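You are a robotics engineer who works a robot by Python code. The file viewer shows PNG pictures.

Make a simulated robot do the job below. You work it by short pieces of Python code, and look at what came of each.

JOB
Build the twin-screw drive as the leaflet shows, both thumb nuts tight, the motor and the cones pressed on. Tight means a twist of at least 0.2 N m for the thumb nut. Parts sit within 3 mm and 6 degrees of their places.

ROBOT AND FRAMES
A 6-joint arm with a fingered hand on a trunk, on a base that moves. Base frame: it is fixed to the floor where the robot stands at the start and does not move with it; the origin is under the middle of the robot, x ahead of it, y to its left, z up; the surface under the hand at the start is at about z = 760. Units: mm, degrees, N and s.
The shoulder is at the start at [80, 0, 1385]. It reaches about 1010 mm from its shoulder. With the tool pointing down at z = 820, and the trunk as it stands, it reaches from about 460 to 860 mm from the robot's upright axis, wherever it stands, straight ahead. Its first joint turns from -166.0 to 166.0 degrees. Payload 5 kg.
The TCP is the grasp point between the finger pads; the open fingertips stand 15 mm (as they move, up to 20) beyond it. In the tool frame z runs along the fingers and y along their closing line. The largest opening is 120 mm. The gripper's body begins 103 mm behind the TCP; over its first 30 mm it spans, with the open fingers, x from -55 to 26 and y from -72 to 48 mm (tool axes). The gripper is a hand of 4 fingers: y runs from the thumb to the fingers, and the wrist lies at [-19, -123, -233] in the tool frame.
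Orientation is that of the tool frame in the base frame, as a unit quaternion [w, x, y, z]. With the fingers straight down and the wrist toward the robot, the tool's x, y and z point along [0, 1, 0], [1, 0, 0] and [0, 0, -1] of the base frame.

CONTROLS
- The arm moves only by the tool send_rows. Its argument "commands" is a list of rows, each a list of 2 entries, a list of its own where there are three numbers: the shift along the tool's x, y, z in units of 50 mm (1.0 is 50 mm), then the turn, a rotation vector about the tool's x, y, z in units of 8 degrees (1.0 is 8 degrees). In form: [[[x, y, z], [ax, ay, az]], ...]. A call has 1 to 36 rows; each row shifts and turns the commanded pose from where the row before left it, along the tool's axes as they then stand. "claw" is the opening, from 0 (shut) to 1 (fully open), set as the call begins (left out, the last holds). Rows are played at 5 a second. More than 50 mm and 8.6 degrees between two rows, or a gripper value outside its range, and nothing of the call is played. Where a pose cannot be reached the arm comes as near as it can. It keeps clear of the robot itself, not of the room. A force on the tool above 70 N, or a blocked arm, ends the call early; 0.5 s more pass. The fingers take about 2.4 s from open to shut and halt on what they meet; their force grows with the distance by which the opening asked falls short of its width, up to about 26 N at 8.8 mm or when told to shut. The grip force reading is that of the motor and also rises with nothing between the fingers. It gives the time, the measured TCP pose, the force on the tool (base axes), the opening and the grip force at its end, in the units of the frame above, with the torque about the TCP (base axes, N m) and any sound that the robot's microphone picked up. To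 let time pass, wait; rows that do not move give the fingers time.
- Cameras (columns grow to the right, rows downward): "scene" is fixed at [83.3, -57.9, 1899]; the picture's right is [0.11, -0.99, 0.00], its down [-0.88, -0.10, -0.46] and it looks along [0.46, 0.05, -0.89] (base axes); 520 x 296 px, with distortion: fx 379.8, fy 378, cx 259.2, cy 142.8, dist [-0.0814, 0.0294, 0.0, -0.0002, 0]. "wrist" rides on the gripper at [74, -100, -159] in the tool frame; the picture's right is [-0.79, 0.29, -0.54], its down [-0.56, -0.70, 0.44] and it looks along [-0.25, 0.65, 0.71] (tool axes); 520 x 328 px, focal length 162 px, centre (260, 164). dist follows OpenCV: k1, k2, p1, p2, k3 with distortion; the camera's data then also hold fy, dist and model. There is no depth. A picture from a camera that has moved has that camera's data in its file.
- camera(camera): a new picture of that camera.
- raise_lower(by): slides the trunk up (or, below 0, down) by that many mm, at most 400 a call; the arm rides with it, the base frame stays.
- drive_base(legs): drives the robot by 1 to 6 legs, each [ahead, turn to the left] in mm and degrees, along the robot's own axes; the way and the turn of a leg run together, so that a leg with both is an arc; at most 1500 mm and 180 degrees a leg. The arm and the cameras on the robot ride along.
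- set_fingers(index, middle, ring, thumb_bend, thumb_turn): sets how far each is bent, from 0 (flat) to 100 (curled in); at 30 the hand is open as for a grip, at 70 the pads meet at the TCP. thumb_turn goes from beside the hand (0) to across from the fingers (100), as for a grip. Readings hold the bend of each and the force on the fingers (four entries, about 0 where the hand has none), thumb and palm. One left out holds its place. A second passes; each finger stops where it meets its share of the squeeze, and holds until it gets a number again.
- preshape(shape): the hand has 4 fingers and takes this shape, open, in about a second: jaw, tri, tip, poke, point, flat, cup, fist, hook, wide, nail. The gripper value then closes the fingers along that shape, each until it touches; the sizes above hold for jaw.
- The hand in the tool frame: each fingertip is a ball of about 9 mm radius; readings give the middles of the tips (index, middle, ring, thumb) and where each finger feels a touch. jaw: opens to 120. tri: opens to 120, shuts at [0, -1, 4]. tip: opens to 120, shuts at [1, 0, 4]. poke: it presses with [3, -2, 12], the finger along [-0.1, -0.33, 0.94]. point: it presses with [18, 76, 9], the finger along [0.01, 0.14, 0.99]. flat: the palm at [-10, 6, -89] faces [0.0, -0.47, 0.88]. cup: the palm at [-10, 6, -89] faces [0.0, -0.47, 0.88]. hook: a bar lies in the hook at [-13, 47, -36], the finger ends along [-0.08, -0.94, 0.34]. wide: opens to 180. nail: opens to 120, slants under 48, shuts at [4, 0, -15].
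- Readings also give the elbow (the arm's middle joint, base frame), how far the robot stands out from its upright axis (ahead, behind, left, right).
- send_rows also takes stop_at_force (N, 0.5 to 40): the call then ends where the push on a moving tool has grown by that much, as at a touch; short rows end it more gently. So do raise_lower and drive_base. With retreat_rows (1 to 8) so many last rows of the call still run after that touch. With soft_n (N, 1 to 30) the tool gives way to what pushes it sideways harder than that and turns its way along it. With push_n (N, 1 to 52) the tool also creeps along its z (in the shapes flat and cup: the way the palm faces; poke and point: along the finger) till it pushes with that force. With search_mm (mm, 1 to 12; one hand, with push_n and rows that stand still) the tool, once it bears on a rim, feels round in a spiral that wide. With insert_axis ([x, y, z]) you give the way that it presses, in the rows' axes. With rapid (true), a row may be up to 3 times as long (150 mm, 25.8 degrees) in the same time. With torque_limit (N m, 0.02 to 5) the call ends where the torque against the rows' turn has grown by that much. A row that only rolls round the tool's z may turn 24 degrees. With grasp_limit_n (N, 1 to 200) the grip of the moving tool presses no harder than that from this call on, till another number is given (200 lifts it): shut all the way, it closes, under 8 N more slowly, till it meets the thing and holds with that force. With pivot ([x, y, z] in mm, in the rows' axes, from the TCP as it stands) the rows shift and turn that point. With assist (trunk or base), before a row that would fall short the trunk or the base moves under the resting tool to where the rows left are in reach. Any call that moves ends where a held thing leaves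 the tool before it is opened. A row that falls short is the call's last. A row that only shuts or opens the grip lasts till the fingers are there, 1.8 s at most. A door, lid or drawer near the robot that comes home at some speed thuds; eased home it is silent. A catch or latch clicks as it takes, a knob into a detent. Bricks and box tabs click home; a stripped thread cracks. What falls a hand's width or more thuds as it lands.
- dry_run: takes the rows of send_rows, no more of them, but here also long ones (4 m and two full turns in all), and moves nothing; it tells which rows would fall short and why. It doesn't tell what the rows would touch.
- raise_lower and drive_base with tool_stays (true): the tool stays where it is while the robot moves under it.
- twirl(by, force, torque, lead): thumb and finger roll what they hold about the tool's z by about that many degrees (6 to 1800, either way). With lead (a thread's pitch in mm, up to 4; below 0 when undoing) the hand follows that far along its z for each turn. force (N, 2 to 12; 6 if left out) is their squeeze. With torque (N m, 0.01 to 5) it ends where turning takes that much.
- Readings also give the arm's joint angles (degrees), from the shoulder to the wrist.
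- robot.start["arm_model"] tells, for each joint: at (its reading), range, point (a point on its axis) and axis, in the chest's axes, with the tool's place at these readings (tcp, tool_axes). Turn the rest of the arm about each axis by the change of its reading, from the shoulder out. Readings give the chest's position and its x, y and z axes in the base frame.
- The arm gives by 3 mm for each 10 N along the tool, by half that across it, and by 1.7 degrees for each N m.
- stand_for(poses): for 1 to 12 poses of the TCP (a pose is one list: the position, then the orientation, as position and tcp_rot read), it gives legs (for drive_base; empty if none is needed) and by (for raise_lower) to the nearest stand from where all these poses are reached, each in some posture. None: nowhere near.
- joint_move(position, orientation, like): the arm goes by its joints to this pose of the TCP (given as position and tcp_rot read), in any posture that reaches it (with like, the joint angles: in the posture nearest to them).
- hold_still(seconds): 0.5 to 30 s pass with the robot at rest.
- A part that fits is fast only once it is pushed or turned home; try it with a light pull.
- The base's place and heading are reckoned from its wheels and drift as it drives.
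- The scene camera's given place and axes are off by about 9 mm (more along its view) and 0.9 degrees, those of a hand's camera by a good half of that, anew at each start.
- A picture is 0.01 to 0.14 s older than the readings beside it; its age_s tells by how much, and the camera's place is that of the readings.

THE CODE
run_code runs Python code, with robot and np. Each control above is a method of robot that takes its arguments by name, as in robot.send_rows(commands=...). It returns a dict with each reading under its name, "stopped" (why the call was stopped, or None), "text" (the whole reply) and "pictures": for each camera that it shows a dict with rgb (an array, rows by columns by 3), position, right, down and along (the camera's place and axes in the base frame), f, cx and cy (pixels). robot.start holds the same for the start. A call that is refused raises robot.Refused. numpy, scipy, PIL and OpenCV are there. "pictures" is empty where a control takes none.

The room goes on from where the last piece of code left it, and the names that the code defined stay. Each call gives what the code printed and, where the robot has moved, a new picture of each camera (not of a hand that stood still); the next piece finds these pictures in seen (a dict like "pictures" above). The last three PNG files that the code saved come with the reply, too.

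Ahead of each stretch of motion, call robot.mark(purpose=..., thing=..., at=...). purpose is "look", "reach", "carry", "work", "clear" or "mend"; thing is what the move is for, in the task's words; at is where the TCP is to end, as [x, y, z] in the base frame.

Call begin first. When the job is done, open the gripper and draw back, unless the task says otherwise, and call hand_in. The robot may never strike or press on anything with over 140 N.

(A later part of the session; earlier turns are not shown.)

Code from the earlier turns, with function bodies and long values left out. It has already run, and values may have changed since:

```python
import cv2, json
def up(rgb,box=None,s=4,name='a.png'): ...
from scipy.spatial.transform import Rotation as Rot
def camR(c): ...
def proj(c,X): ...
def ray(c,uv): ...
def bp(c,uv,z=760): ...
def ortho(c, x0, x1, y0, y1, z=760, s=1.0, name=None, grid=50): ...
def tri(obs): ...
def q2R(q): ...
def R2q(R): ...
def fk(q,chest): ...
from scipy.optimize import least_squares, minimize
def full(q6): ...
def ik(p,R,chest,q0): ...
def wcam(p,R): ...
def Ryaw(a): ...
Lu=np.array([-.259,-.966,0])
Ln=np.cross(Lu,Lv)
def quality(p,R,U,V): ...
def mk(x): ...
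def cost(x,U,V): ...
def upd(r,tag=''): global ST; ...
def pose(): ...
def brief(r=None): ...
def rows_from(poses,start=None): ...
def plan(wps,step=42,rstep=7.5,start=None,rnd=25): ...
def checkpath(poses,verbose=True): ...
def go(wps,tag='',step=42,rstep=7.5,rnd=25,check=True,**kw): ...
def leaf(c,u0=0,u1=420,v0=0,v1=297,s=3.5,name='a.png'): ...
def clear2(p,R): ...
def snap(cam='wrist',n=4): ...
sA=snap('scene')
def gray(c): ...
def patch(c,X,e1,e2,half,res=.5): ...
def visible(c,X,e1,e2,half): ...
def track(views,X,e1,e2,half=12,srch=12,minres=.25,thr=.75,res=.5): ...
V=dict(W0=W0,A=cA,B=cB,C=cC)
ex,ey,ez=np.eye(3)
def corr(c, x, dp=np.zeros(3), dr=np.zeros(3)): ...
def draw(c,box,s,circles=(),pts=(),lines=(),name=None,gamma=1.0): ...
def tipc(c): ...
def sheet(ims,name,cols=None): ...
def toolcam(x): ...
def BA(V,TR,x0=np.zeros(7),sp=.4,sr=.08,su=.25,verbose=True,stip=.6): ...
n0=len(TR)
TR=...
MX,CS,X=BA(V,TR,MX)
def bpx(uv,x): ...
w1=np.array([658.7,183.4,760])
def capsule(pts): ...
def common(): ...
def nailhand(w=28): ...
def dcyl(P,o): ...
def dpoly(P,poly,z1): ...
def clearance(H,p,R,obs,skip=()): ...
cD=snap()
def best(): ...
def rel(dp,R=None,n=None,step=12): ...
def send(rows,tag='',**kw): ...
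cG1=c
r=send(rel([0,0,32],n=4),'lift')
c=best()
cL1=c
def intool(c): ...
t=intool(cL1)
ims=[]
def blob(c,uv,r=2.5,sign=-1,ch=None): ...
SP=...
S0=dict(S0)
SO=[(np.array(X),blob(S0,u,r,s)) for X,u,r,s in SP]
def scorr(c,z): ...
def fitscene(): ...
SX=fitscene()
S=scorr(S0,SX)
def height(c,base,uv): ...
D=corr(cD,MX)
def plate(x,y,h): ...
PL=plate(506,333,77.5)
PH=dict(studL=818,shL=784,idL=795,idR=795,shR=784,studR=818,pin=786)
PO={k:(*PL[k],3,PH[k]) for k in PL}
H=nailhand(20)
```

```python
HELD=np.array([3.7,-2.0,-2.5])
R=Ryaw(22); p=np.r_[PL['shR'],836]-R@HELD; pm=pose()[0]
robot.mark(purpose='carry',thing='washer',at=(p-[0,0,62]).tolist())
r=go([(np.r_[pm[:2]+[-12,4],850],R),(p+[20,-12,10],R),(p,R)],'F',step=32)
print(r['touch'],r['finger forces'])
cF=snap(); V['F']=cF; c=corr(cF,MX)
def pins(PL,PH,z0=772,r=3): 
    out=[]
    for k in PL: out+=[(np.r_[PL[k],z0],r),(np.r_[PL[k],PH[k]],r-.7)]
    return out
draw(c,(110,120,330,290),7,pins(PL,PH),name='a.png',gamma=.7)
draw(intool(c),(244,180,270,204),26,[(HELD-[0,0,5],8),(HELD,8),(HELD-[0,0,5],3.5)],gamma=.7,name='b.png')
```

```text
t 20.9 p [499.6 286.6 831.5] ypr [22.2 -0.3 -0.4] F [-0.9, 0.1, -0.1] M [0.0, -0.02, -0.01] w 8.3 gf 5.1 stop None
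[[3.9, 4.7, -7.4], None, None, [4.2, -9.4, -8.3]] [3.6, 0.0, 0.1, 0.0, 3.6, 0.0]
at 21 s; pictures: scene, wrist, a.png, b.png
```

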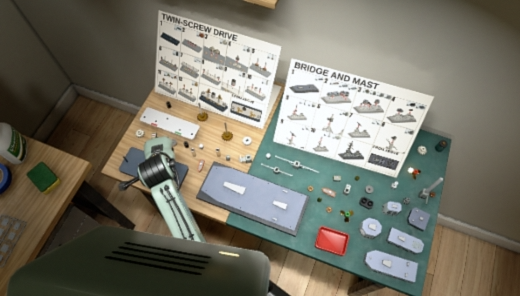

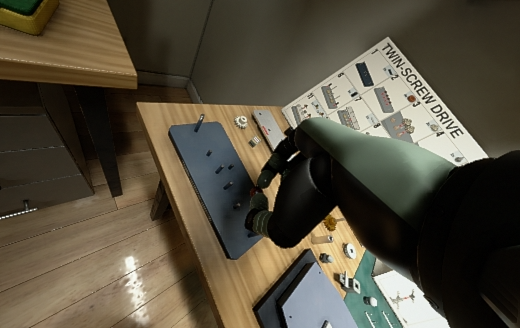

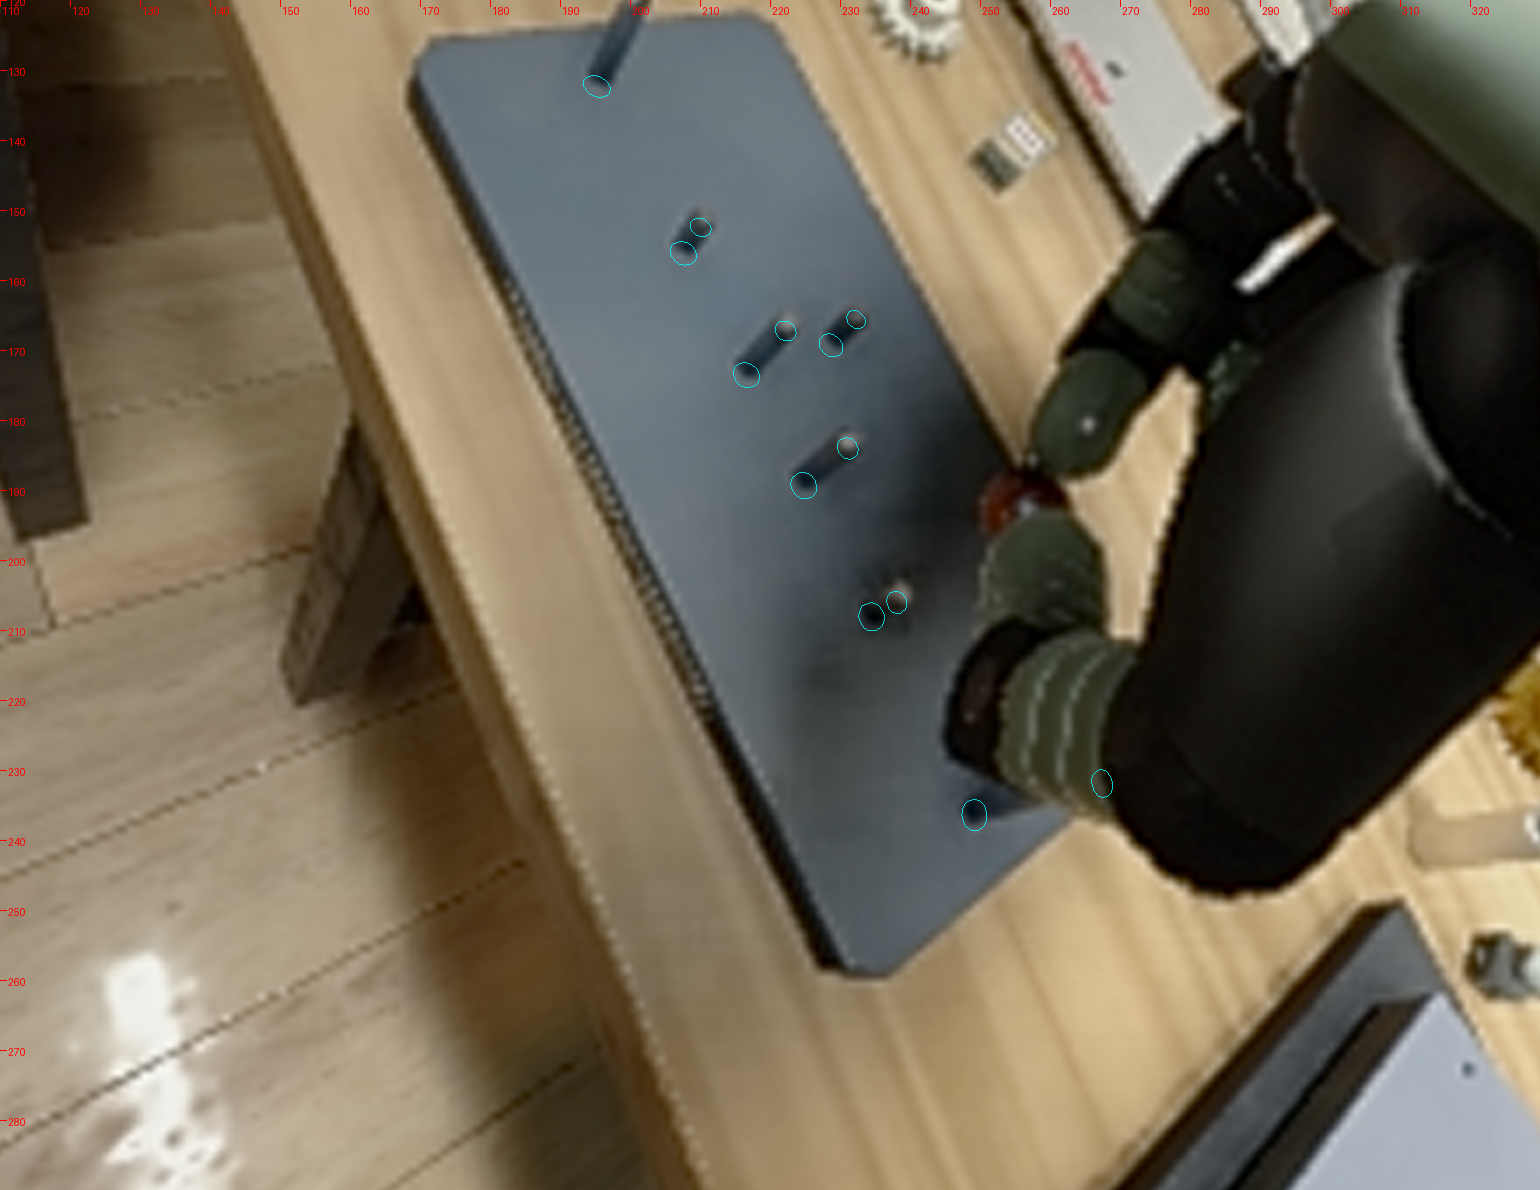

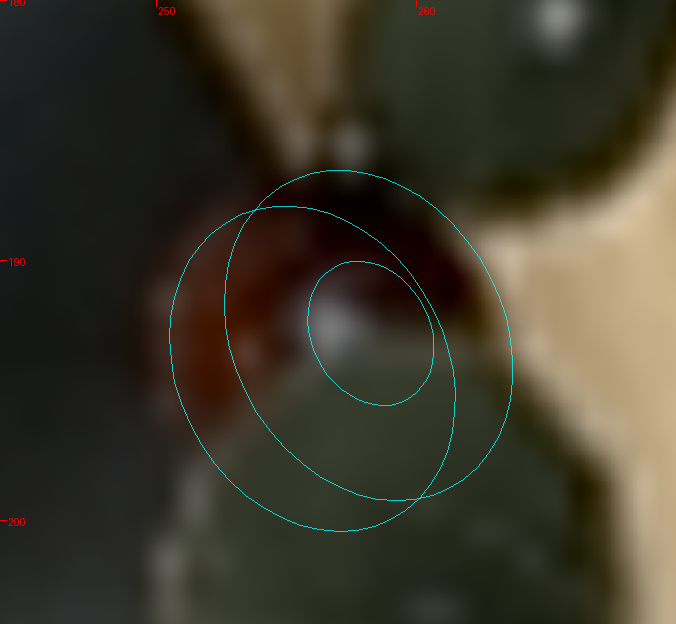

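```python
V['G1']=cG1['raw']; V['L1']=cL1['raw']
CS={k:corr(v,MX) for k,v in V.items()}
XL=np.array([x for (n,t),x in zip(TR,X) if n=='leaf']); m=XL.mean(0); nn=np.linalg.svd(XL-m)[2][2]; nn*=np.sign(nn@Ln); print(m,nn,np.std((XL-m)@nn))
Lu2=np.cross([0,0,1.],nn); Lu2/=np.linalg.norm(Lu2); Lu2*=np.sign(Lu2@Lu); Lv2=np.cross(nn,Lu2)
SEEDS=[('leaf',x-nn*((x-m)@nn),Lu2,Lv2,16) for x in XL]
SEEDS+=[('top',np.array(x),ex,ey,11) for x in [(698,407,776.3),(686.1,362.6,776.3),(700.2,325.8,776.3),(662,274,776.3),(649.8,229.7,776.3),(672.5,365.6,776.3),(649.6,276.9,776.3)]]
SEEDS+=[('nut',np.array((613.6,288.3,772.)),ex,ey,7),('yard',np.array((552.1,-65.4,779)),ex,ey,10),('deck',np.array((527.6,123.3,777.5)),ex,ey,8)]
TR2=[]
for n,x,e1,e2,h in SEEDS:
    t=track(CS,x,e1,e2,half=h,srch=5,thr=.8 if n=='leaf' else .7)
    if t: TR2.append((n,t))
TR2+=TR[n0:]
MX,CS,X2=BA(V,TR2,MX)
for (n,t),x in zip(TR2,X2):
    if n!='leaf': print(n,x.round(1),list(t))
F=CS['F']
sheet([draw(F,(190,110,250,215),12,gamma=.7),draw(CS['D'],(0,115,45,150),14,gamma=.7)],'a.png')
```

```text
[820.75479897 167.58772046 884.33128941] [-0.83872856  0.22599135  0.49544153] 1.602159891275165
mount [-0.78 -4.39 -6.86 -0.01 -0.14  0.64 -0.08] +- [0.43 0.51 0.76 0.06 0.05 0.08 0.17]
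tips [array([ 0.2, -0.1]), array([0.6, 0.1]), array([ 0.9, -0.1])]
W0 93 med 0.07 [-0.1   0.06 -0.17 -0.06  0.05  0.05]
A 48 med 0.05 [ 0.5   0.    0.14  0.01 -0.02 -0.03]
B 35 med 0.07 [ 0.13 -0.29 -0.45 -0.08  0.02  0.04]
C 66 med 0.07 [-0.26  0.22  0.45  0.16 -0.12 -0.11]
D 46 med 0.04 [-0.2  -0.09  0.36  0.02 -0.02 -0.15]
E 46 med 0.04 [ 0.15  0.23 -0.08 -0.05  0.08  0.02]
F 15 med 0.08 [-0.01 -0.37  0.27 -0.07 -0.07 -0.08]
G1 43 med 0.06 [ 0.38  0.02 -0.61  0.01  0.04  0.13]
L1 46 med 0.05 [-0.6   0.22  0.08 -0.02 -0.06  0.09]
top [697.8 409.2 775.3] ['L1', 'W0', 'D', 'E', 'G1']
top [686.7 364.1 776.3] ['C', 'W0', 'D', 'E', 'G1', 'L1']
top [700.6 327.1 776.4] ['C', 'W0', 'D', 'E', 'G1', 'L1']
top [649.2 230.2 776.3] ['G1', 'W0', 'C', 'D', 'E', 'L1']
top [673.  367.2 776.1] ['C', 'W0', 'D', 'E', 'G1', 'L1']
top [649.9 278.  776.2] ['C', 'W0', 'D', 'L1']
nut [613.5 289.7 772.4] ['C', 'W0', 'D', 'E', 'G1', 'L1']
yard [551.1 -65.3 779.5] ['W0', 'C']
w1 [658.6 184.2 762.6] ['W0', 'B', 'C']
sh1top [712.2 185.9 850.7] ['W0', 'B']
sh1g [711.3 185.8 763. ] ['W0', 'B']
sh2top [662.2 113.5 850.8] ['W0', 'B']
sh2g [661.9 113.2 762.9] ['W0', 'B']
at 21 s; pictures: a.png
```

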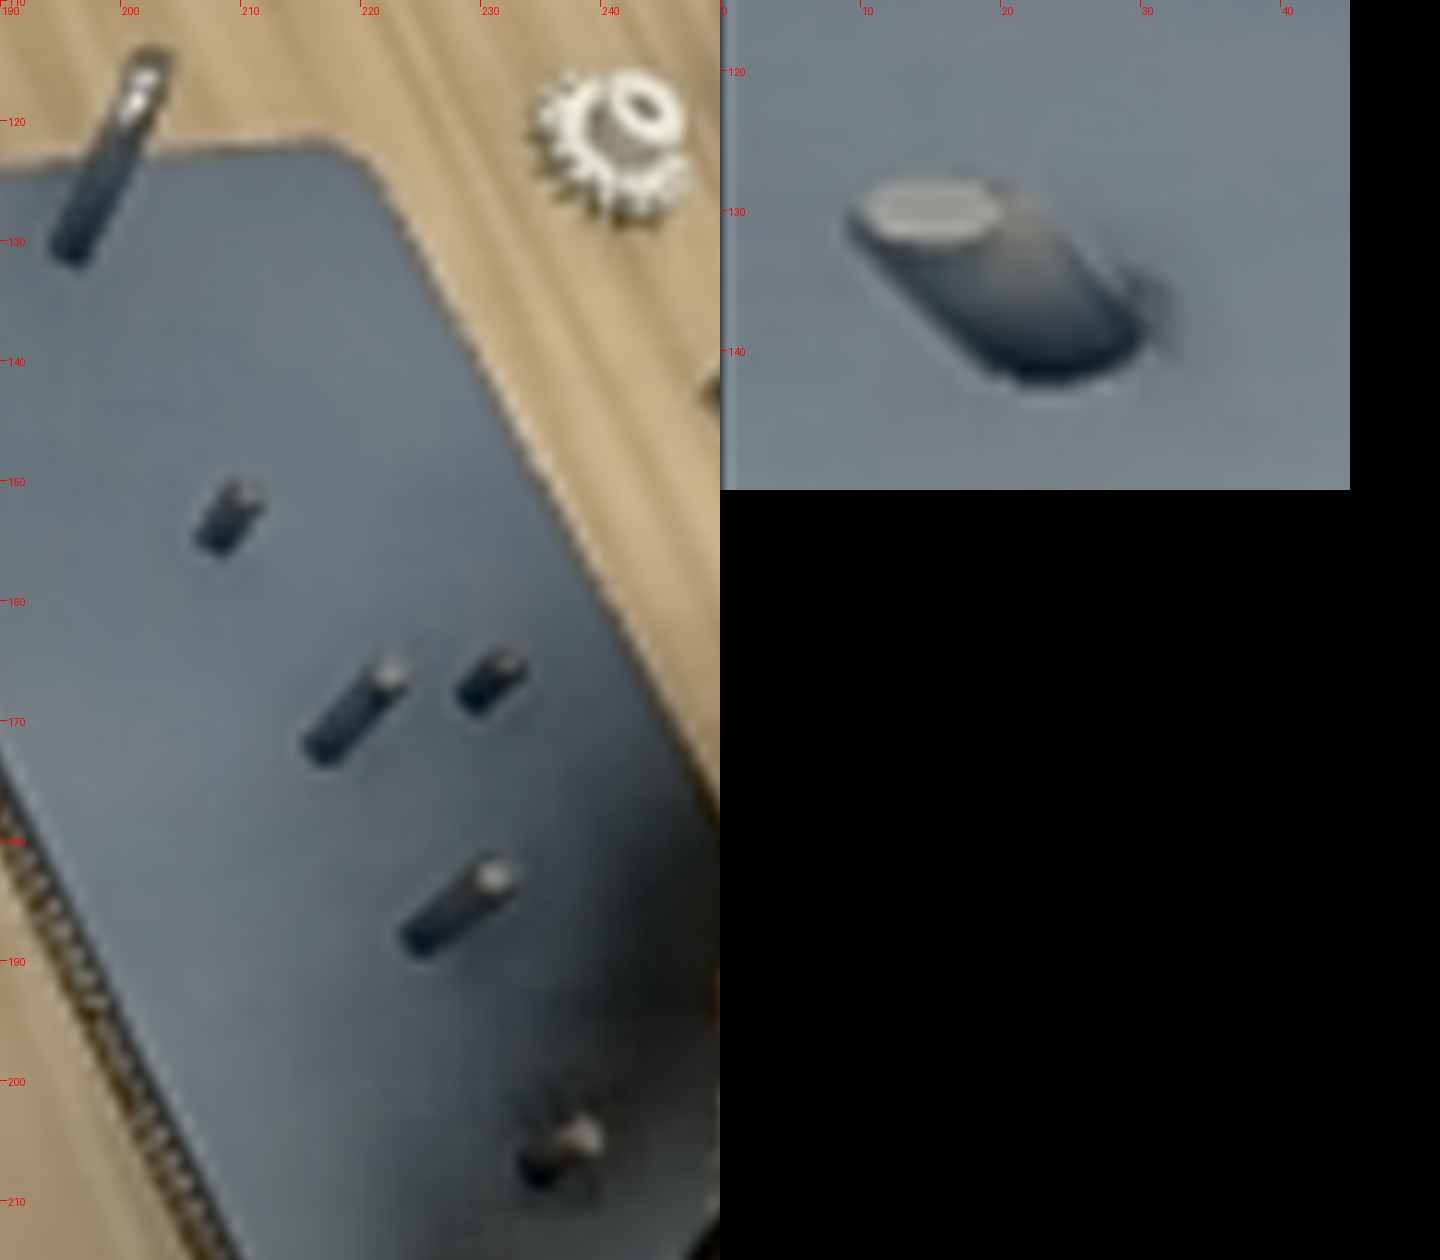

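```python
D=CS['D']
print('pin top',tri([(D,(15.3,130.0)),(F,(232.3,165.3))]))
print('pin base',tri([(D,(23.8,138.4)),(F,(229.5,167.9))]))
POBS=[('D','pin',1,(15.3,130.0)),('D','pin',0,(23.8,138.4)),('F','pin',1,(232.3,165.3)),('F','pin',0,(229.5,167.9)),
('F','shL',1,(210.3,151.2)),('F','shL',0,(207.9,154.6)),('F','idL',1,(222.3,166.0)),('F','idL',0,(217,172.2)),('F','idR',1,(231.2,183.0)),('F','idR',0,(225.1,188.2)),
('F','shR',1,(238.7,204.8)),('F','shR',0,(234.9,207.4)),('F','studL',1,(202.5,115.0)),('F','studL',0,(195.9,130.7)),('F','studR',0,(249.2,235.6))]
def pmodel(z):
    PL=plate(*z[:3]); PH=dict(studL=z[4],studR=z[4],shL=z[5],shR=z[5],idL=z[6],idR=z[6],pin=z[7]); return PL,PH
def fitplate(POBS,z0):
    def f(z):
        PL,PH=pmodel(z); return np.concatenate([proj(CS[v],np.r_[PL[k],PH[k] if t else z[3]])-u for v,k,t,u in POBS])
    s=least_squares(f,z0); print(s.x.round(2),np.abs(s.fun).max().round(2),s.fun.reshape(-1,2).round(1).tolist()); return s.x
PZ=fitplate(POBS,[506,333,77.5,772,817,785,796,785]); PL,PH=pmodel(PZ); print(PL)
ims=[]
for c in (cL1,F):
    q=np.array([5.0,-2.3,-7.3]); ims.append(draw(intool(c),(244,180,270,204),26,[(q,8),(q+[0,0,5],8),(q,3.5)],gamma=.6))
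sheet(ims,'a.png')
```

```text
pin top (array([532.25735579, 342.065658  , 785.62333775]), [array([ 0.08, -0.24]), array([-0.06,  0.12])])
pin base (array([532.69185441, 342.37976911, 774.48829301]), [array([ 0.1 , -0.34]), array([-0.06,  0.17])])
[506.51 334.09  77.16 773.97 813.55 786.09 796.14 785.06] 0.56 [[0.2, -0.3], [-0.4, 0.0], [-0.4, 0.0], [-0.4, 0.3], [0.3, -0.0], [0.2, 0.3], [0.2, 0.2], [0.0, 0.1], [0.0, -0.0], [0.0, -0.1], [-0.3, 0.0], [-0.1, -0.5], [0.6, 0.3], [-0.1, 0.4], [0.1, -0.3]]
{'studL': array([526.96133295, 423.78609525]), 'shL': array([516.73744334, 378.93665733]), 'idL': array([509.62517232, 347.73704835]), 'idR': array([503.40193517, 320.43739048]), 'shR': array([496.28966414, 289.2377815 ]), 'studR': array([486.06577454, 244.38834358]), 'pin': array([532.34238761, 342.558426  ])}
at 21 s; pictures: a.png
```

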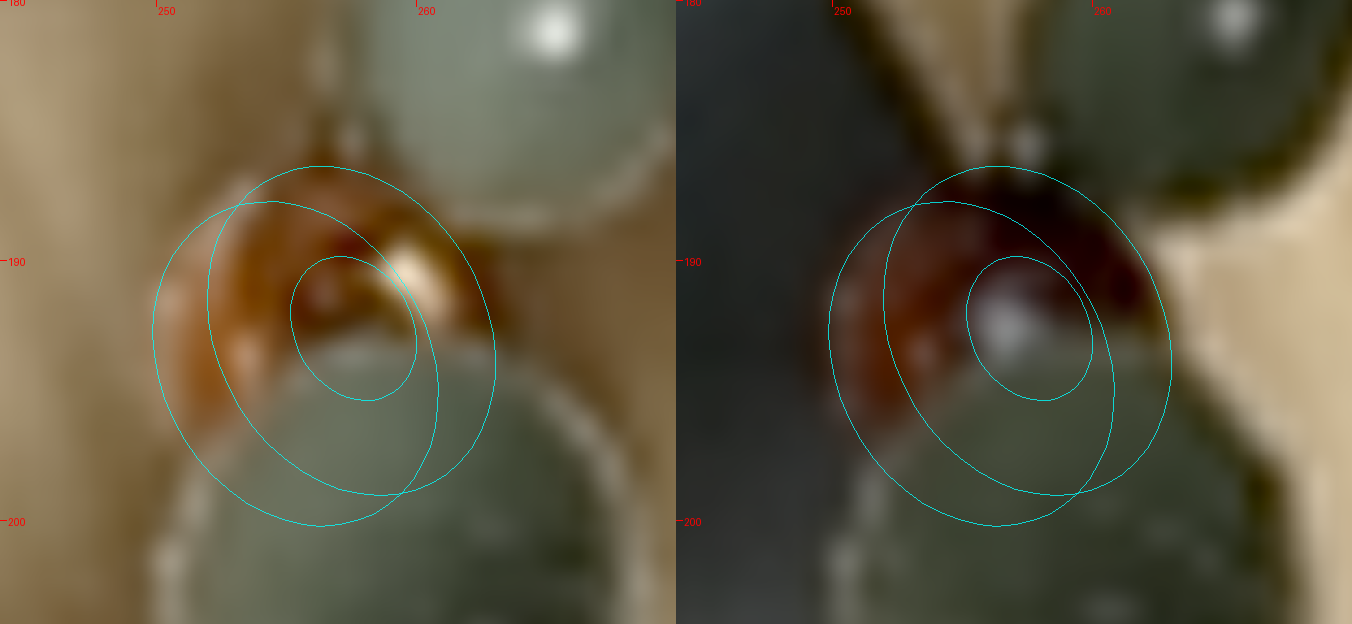

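```python
HELD=np.array([5.0,-2.3,-2.3])
R=Ryaw(22); tgt=np.r_[PL['shR'],790.5]-R@HELD
pm=pose()[0]; d=tgt-F['tcp']; print(d)
r=send(rows_from([(pm+d*[.5,.5,.3],R),(pm+d*[1,1,.65],R),(pm+d*[1,1,.9],R),(pm+d,R)]),'G')
cG=snap(); V['G']=cG; c=corr(cG,MX); print(c['tcp'],tgt,c['tcp']+c['Rt']@HELD, r['touch'])
def heldc(c,q,r=8,h=5,rh=3.5,col=(255,255,0,200)):
    b=c['tcp']+c['Rt']@q; n=c['Rt'][:,2]
    return [(b,r,n,col),(b-n*h,r,n,col),(b-n*h,rh,n,col)]
draw(c,(195,105,285,225),11,pins(PL,PH,774)+heldc(c,HELD),name='a.png',gamma=.6)
ortho(F,440,590,215,455,z=774,s=5,name='b.png',grid=10)
```

```text
[ -0.17280436  -1.1723593  -43.46072556]
t 22.0 p [498.7 284.6 789. ] ypr [22.2  0.4  0.4] F [1.2, -0.9, 0.5] M [0.04, 0.01, 0.01] w 8.3 gf 5.4 stop None
[498.96819063 284.96593899 788.52485113] [500.29521997 285.46345739 788.2       ] [494.95304949 288.70196396 790.86908217] [[4.6, 5.0, -7.5], None, None, [4.3, -10.1, -8.1]]
at 22 s; pictures: scene, wrist, a.png, b.png
```

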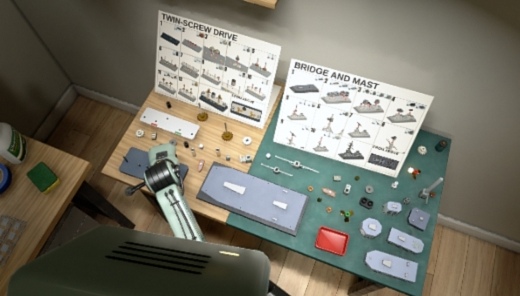

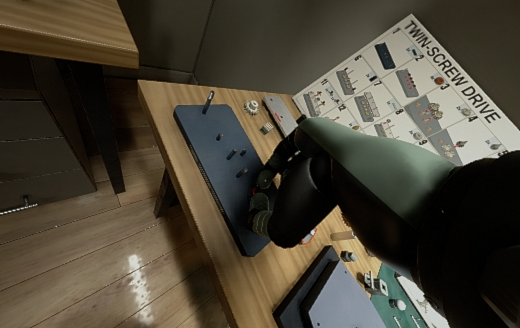

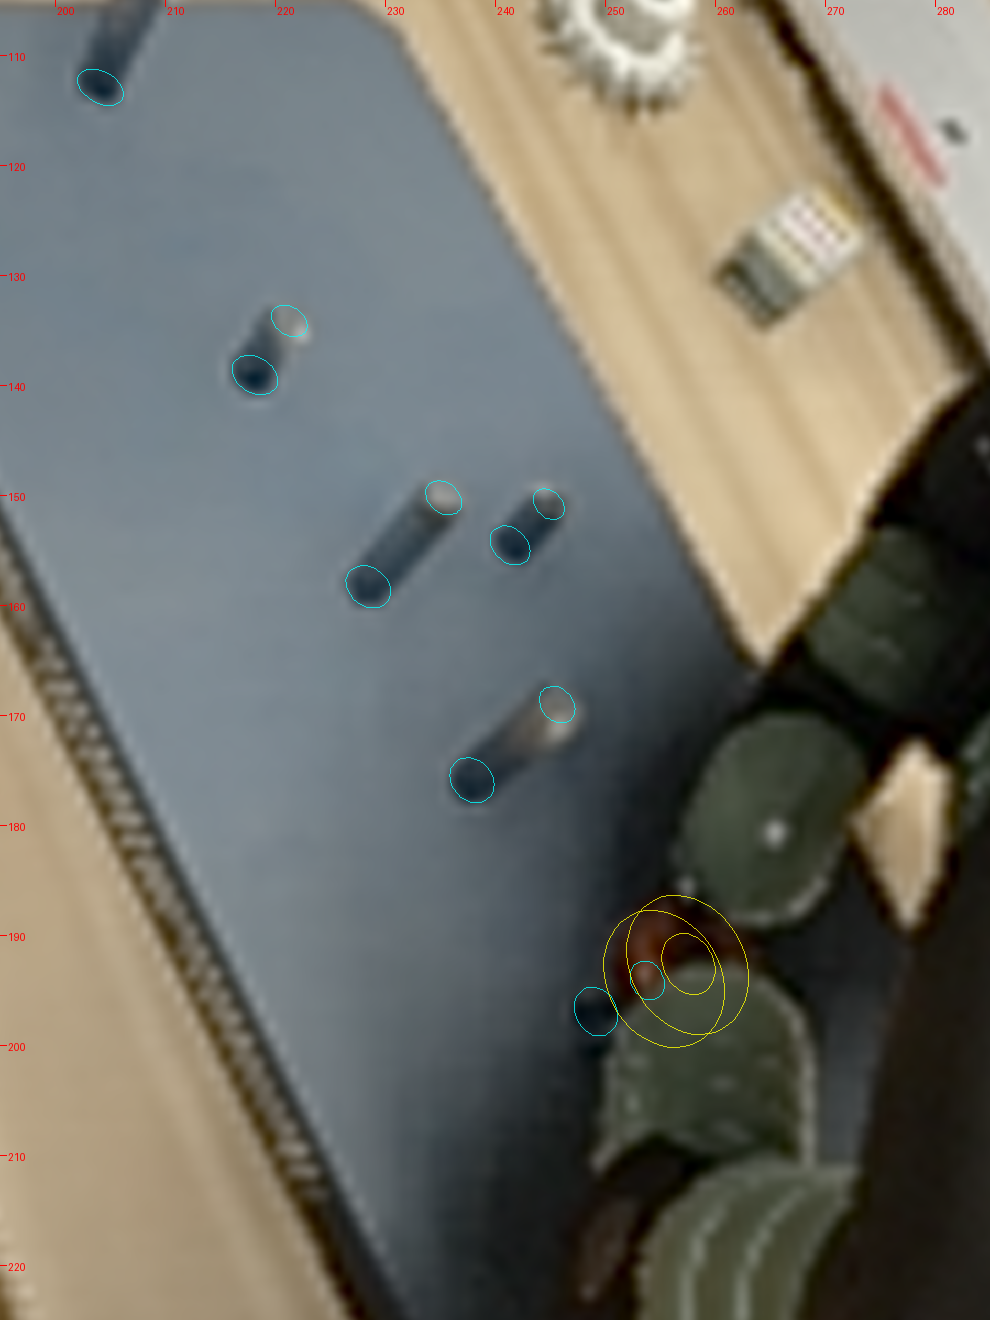

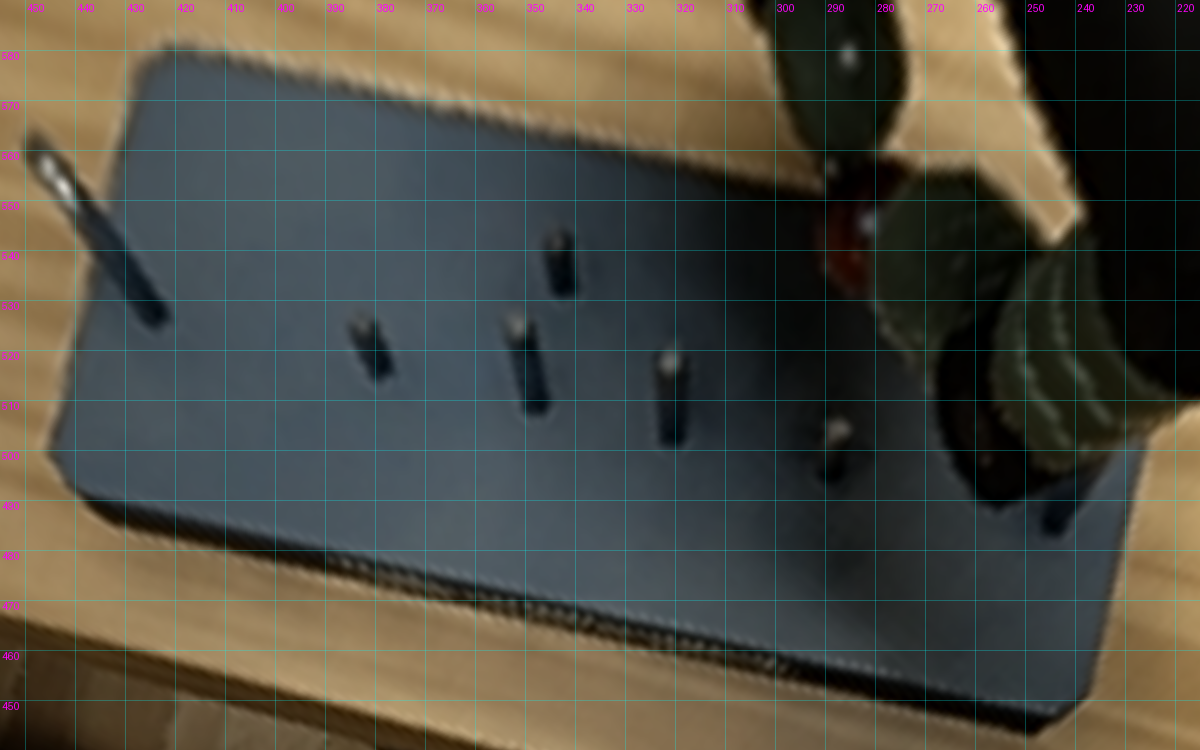

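```python
def err(c,q,xy,z):
    return np.r_[xy,z]-(c['tcp']+c['Rt']@q)
d=err(c,HELD,PL['shR'],787.5); print(d)
r=send(rel(d,n=2),'G2')
c=best(); print(err(c,HELD,PL['shR'],786))
draw(c,(215,130,285,210),13,pins(PL,PH,774)+heldc(c,HELD),name='a.png',gamma=.6)
```

```text
[ 1.33661465  0.53581754 -3.36908217]
t 22.8 p [500.4 285.6 785.1] ypr [22.2  0.4  0.4] F [-0.7, 0.4, -0.3] M [0.0, 0.02, 0.04] w 8.3 gf 5.1 stop None
[-0.68599172 -0.04825895 -1.39379929]
at 23 s; pictures: scene, wrist, a.png
```

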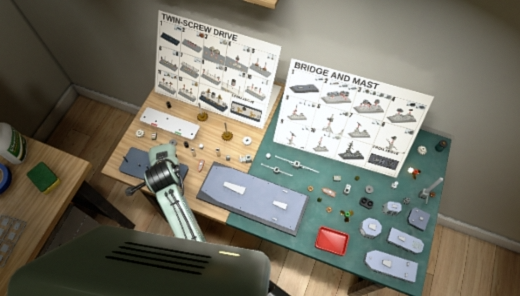

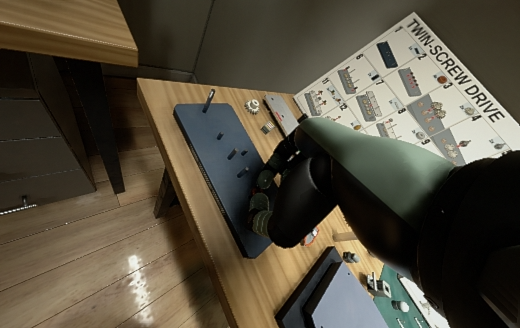

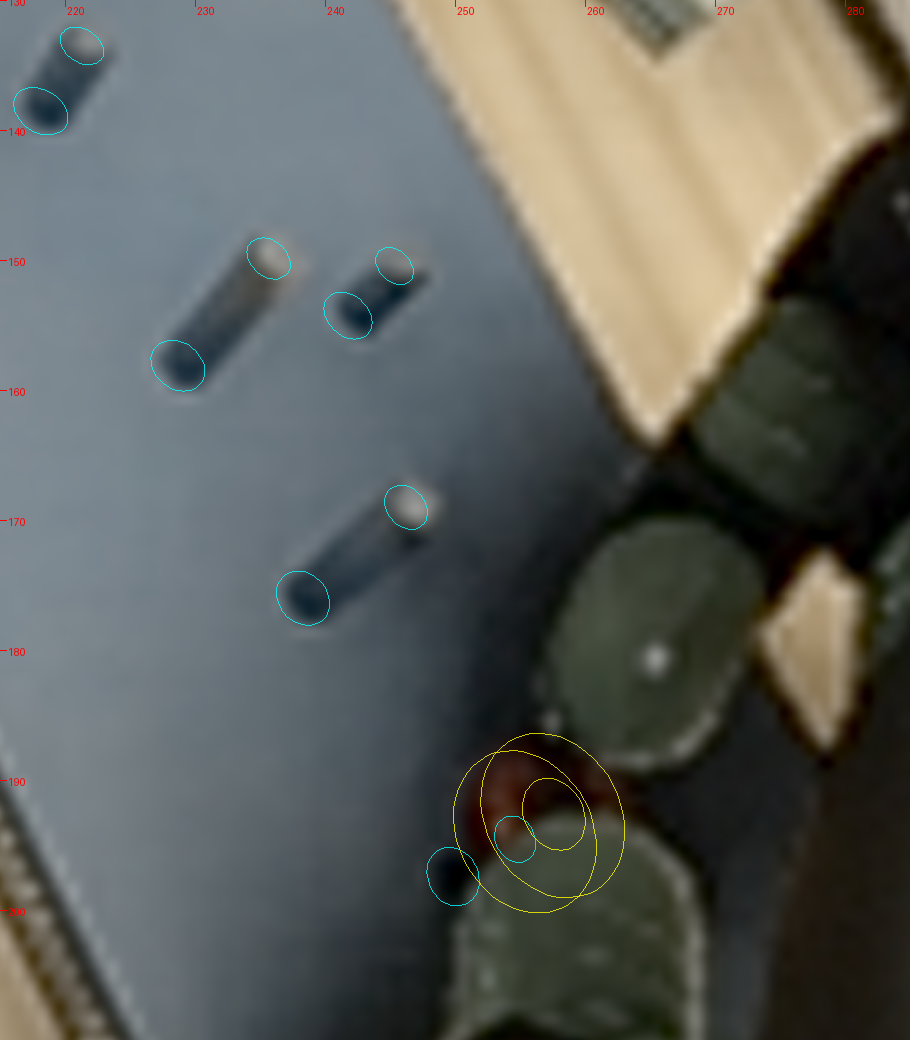

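```python
r=send(rel([-.2,0,-13],n=5),'ins',stop_at_force=2); print(r['touch'],r['finger forces'],r['fingertips'])
c=best(); print(err(c,HELD,PL['shR'],774))
draw(c,(225,150,285,215),14,pins(PL,PH,774)+heldc(c,HELD),name='a.png',gamma=.5)
```

```text
t 23.7 p [500.5 285.4 785.4] ypr [22.2  0.3  0.4] F [0.7, 0.7, 0.0] M [-0.03, -0.01, -0.01] w 8.1 gf 5.4 stop stopped in row 2: the force on the tool changed by as much as was asked; the commanded pose now lies on the row's line, as far along as the tool got
[[4.2, 4.3, -7.5], None, None, [3.8, -9.1, -8.5]] [3.8, 0.0, 0.0, 0.0, 3.8, 0.0] [[6.5, 12.1, -15.2], [-12.0, -3.0, -66.0], [-33.0, -5.9, -75.5], [3.2, -16.3, -17.0]]
[ -1.05502247  -0.28933603 -12.84309724]
at 24 s; pictures: scene, wrist, a.png
```

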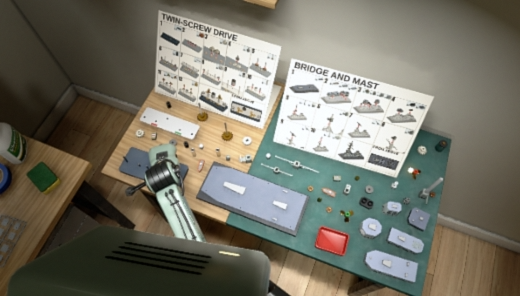

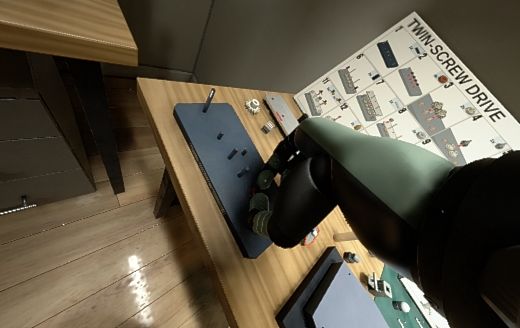

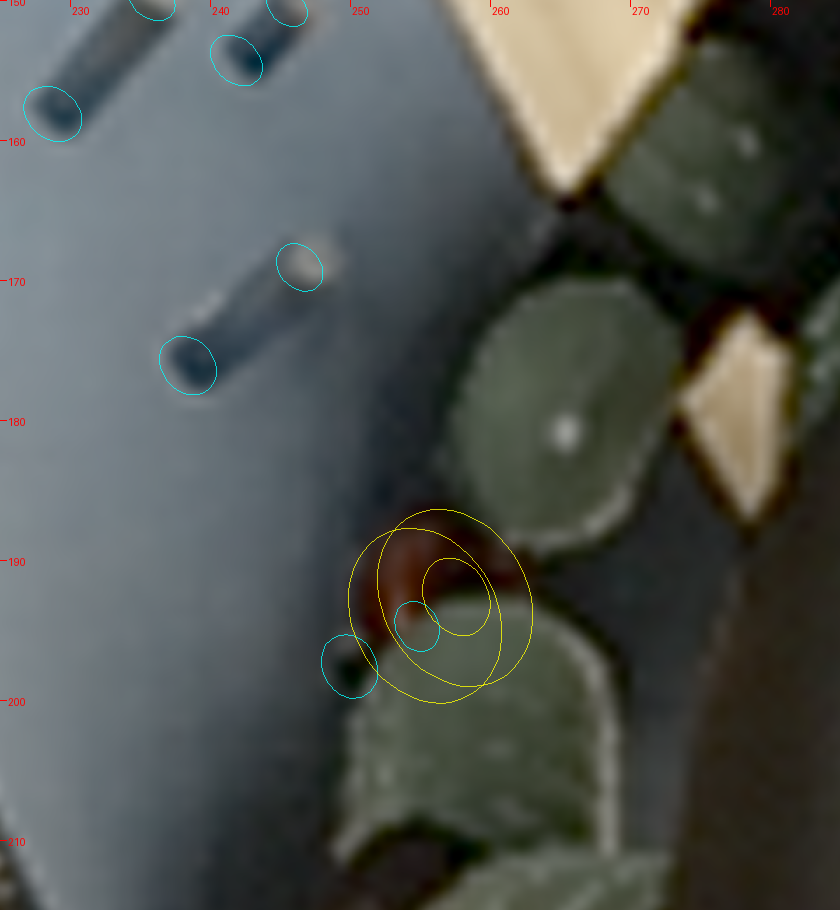

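```python
hmN=np.zeros((328,520),np.uint8)
cv2.fillPoly(hmN,[np.array([(240,240),(242,205),(246,185),(255,165),(272,135),(305,112),(380,130),(450,160),(520,150),(520,328),(470,328),(415,280),(360,245),(335,215),(300,253),(265,250)])],1)
def edgefind(c,X,Tn,rng=2.0,mask=None,pol=0,minc=12):
    # X: points on an edge, Tn: tangents -> found pixel, pixel normal, contrast
    u=proj(c,X); t=proj(c,X+.5*Tn)-u; t/=np.linalg.norm(t,axis=1)[:,None]+1e-9; n=np.c_[t[:,1],-t[:,0]]
    s=np.arange(-rng-1,rng+1.01,.25); rgb=np.asarray(c['rgb'],np.float32)
    prof=0
    for w in(-.7,0,.7):
        q=(u[:,None]+s[None,:,None]*n[:,None]+w*t[:,None]).astype(np.float32)-.5
        prof=prof+cv2.remap(rgb,q[...,0],q[...,1],cv2.INTER_CUBIC).mean(2)/3
    g=prof[:,4:]-prof[:,:-4]; ss=s[2:-2]
    ga=np.abs(g) if pol==0 else np.maximum(pol*g,0)
    ga2=ga*np.exp(-ss**2/(2*(rng*1.2)**2)); i=np.clip(ga2.argmax(1),1,len(ss)-2); k=np.arange(len(u))
    den=ga[k,i-1]-2*ga[k,i]+ga[k,i+1]; off=ss[i]+.25*np.clip(.5*(ga[k,i-1]-ga[k,i+1])/np.where(den==0,-1,den),-1,1)
    ok=(ga[k,i]>minc)&(np.abs(off)<rng)&(u>3).all(1)&(u[:,0]<516)&(u[:,1]<324)
    m=hmN if mask is None else mask
    ui=np.clip(u,0,[519,327]).astype(int); ok&=m[ui[:,1],ui[:,0]]==0
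    return u+off[:,None]*n,n,ok
def paxes(z): 
    a=np.array([np.cos(np.radians(z[2])),np.sin(np.radians(z[2])),0]); return np.array([z[0],z[1],0]),a,np.array([a[1],-a[0],0])
def platepts(z,dim,c):
    o,a,b=paxes(z); L,Bk,Fr=dim; X=[];T=[]
    for s in np.arange(-96,97,4.):
        X+=[o+s*a+Bk*b+z[3]*ez,o+s*a-Fr*b+z[3]*ez]; T+=[a,-a]
    for s in np.arange(-34,39,3.):
        X+=[o+L*a+s*b+z[3]*ez,o-L*a+s*b+z[3]*ez]; T+=[-b,b]
    return np.array(X),np.array(T)
def cylpts(c,xy,r,z0,z1,arc=True,step=1.5):
    v=np.r_[c['position'][:2]-xy,0]; v/=np.linalg.norm(v); w=np.cross(ez,v); X=[];T=[]
    for z in np.arange(z0,z1,step): X+=[np.r_[xy,z]+r*w,np.r_[xy,z]-r*w]; T+=[ez,-ez]
    if arc:
        for a in np.radians([-60,-30,0,30,60]): X.append(np.r_[xy,z0]+r*(np.cos(a)*v+np.sin(a)*w)); T.append(-np.sin(a)*v+np.cos(a)*w)
    return np.array(X),np.array(T)
def adj(c,d):
    # shift the hand by d[:3], turn it about the TCP by d[3:] degrees
    o=dict(c); M=Rot.from_rotvec(np.radians(d[3:])).as_matrix()
    o.update(tcp=c['tcp']+d[:3],Rt=M@c['Rt'],position=c['tcp']+d[:3]+M@(c['position']-c['tcp']),right=M@c['right'],down=M@c['down'],along=M@c['along']); return o
def modelpts(c,z,dim,use):
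    X,T=platepts(z,dim,c); Xs=[X];Ts=[T]; PL,PH=pmodel(z)
    for k in use:
        x,t=cylpts(c,PL[k],3,z[3],z[3]+.6*(PH[k]-z[3])); Xs.append(x); Ts.append(t)
    return np.concatenate(Xs),np.concatenate(Ts)
# joint fit of plate outline and pose over several views
cG2=c; views=[CS['D'],CS['E'],CS['F'],corr(cG,MX),cG2]; ALLP=list(PL)
x=np.r_[PZ[:4],109,50,42,np.zeros(6*len(views))]
for it,rng in enumerate((3,2,1.5)):
    z=np.r_[x[:4],PZ[4:]]; E=[]
    for i,v in enumerate(views):
        vv=adj(v,x[7+6*i:13+6*i]); E.append(edgefind(vv,*modelpts(vv,z,x[4:7],ALLP),rng=rng,minc=6))
    def f(x):
        z=np.r_[x[:4],PZ[4:]]; out=[]
        for i,v in enumerate(views):
            d=x[7+6*i:13+6*i]; vv=adj(v,d); u,n,ok=E[i]
            e=((proj(vv,modelpts(vv,z,x[4:7],ALLP)[0])-u)*n).sum(1)[ok]/.5
            out+=[np.sign(e)*np.sqrt(np.log1p(e*e)),d[:3]/.4,d[3:]/.08]
        return np.concatenate(out)
    s=least_squares(f,x); x=s.x; print(x[:7].round(2),[e[2].sum() for e in E],np.median(np.abs(s.fun))*.5)
print(x[7:].reshape(-1,6).round(2))
PZ=np.r_[x[:4],PZ[4:]]; DIM=x[4:7]; PL,PH=pmodel(PZ)
c=adj(cG2,x[-6:]); print(err(c,HELD,PL['shR'],786)); print(err(adj(views[3],x[-12:-6]),HELD,PL['shR'],786))
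Xm,Tm=modelpts(c,PZ,DIM,ALLP)
draw(c,(165,80,285,265),7,pins(PL,PH,PZ[3])+heldc(c,HELD),pts=Xm[:148][E[-1][2][:148]],name='a.png',gamma=.5)
draw(intool(c),(244,180,270,204),26,[(HELD-[0,0,5],8),(HELD,8),(HELD-[0,0,5],3.5)],gamma=.45,name='b.png')
```

```text
Traceback (most recent call last):
  File "code35", line 58, in <module>
    s=least_squares(f,x); x=s.x; print(x[:7].round(2),[e[2].sum() for e in E],np.median(np.abs(s.fun))*.5)
  File "code35", line 55, in f
    e=((proj(vv,modelpts(vv,z,x[4:7],ALLP)[0])-u)*n).sum(1)[ok]/.5
        ~~~~~~~~~~~~~~~~~~~~~~~~~~~~~~~~~~~~~~^~
ValueError: operands could not be broadcast together with shapes (311,2) (313,2)
at 24 s; pictures: none, as the robot has not moved
```

```python
PLEN=dict(studL=24,studR=24,shL=7.6,shR=7.6,idL=13.6,idR=13.6,pin=7.6)
def cylpts(c,xy,r,z0,h,arc=True,step=1.5):
    v=np.r_[c['position'][:2]-xy,0]; v/=np.linalg.norm(v); w=np.cross(ez,v); X=[];T=[]
    for z in z0+np.arange(0,h,step): X+=[np.r_[xy,z]+r*w,np.r_[xy,z]-r*w]; T+=[ez,-ez]
    if arc:
        for a in np.radians([-60,-30,0,30,60]): X.append(np.r_[xy,z0]+r*(np.cos(a)*v+np.sin(a)*w)); T.append(-np.sin(a)*v+np.cos(a)*w)
    return np.array(X),np.array(T)
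def modelpts(c,z,dim,use):
    X,T=platepts(z,dim,c); Xs=[X];Ts=[T]; PL,PH=pmodel(z)
    for k in use:
        x,t=cylpts(c,PL[k],3,z[3],PLEN[k]); Xs.append(x); Ts.append(t)
    return np.concatenate(Xs),np.concatenate(Ts)
x=np.r_[PZ[:4],109,50,42,np.zeros(6*len(views))]
for it,rng in enumerate((3,2,1.5)):
    z=np.r_[x[:4],PZ[4:]]; E=[]
    for i,v in enumerate(views):
        vv=adj(v,x[7+6*i:13+6*i]); E.append(edgefind(vv,*modelpts(vv,z,x[4:7],ALLP),rng=rng,minc=6))
    def f(x):
        z=np.r_[x[:4],PZ[4:]]; out=[]
        for i,v in enumerate(views):
            d=x[7+6*i:13+6*i]; vv=adj(v,d); u,n,ok=E[i]
            e=((proj(vv,modelpts(vv,z,x[4:7],ALLP)[0])-u)*n).sum(1)[ok]/.5
            out+=[np.sign(e)*np.sqrt(np.log1p(e*e)),d[:3]/.4,d[3:]/.08]
        return np.concatenate(out)
    s=least_squares(f,x); x=s.x; print(x[:7].round(2),[e[2].sum() for e in E],np.median(np.abs(s.fun))*.5)
print(x[7:].reshape(-1,6).round(2))
PZ=np.r_[x[:4],PZ[4:]]; DIM=x[4:7]; PL,PH=pmodel(PZ)
c=adj(cG2,x[-6:]); print(err(c,HELD,PL['shR'],786)); print(err(adj(views[3],x[-12:-6]),HELD,PL['shR'],786))
Xm,Tm=modelpts(c,PZ,DIM,ALLP)
draw(c,(165,80,285,265),7,pins(PL,PH,PZ[3])+heldc(c,HELD),pts=Xm[:148][E[-1][2][:148]],name='a.png',gamma=.5)
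draw(intool(c),(244,180,270,204),26,[(HELD-[0,0,5],8),(HELD,8),(HELD-[0,0,5],3.5)],gamma=.45,name='b.png')
```

```text
[506.29 333.45  77.07 775.15 106.73  53.25  43.87] [np.int64(43), np.int64(13), np.int64(250), np.int64(223), np.int64(220)] 0.15218694691934428
[506.19 333.38  76.99 775.41 106.6   53.05  43.83] [np.int64(92), np.int64(62), np.int64(243), np.int64(224), np.int64(222)] 0.15080340887618288
[506.19 333.37  76.99 775.41 106.63  53.05  43.84] [np.int64(93), np.int64(61), np.int64(243), np.int64(222), np.int64(220)] 0.14333392065303902
[[-0.27  0.55  0.09  0.05 -0.01 -0.06]
 [ 0.06  0.86 -0.06 -0.01 -0.    0.07]
 [-0.43 -0.63  0.21  0.02 -0.04 -0.09]
 [ 0.73 -0.53  0.24  0.02  0.05 -0.05]
 [-0.09 -0.26 -0.48 -0.01  0.06 -0.01]]
[-1.42890859 -0.71384526 -0.36839877]
[ 0.14634161  0.37745174 -5.11359681]
at 24 s; pictures: a.png, b.png
```

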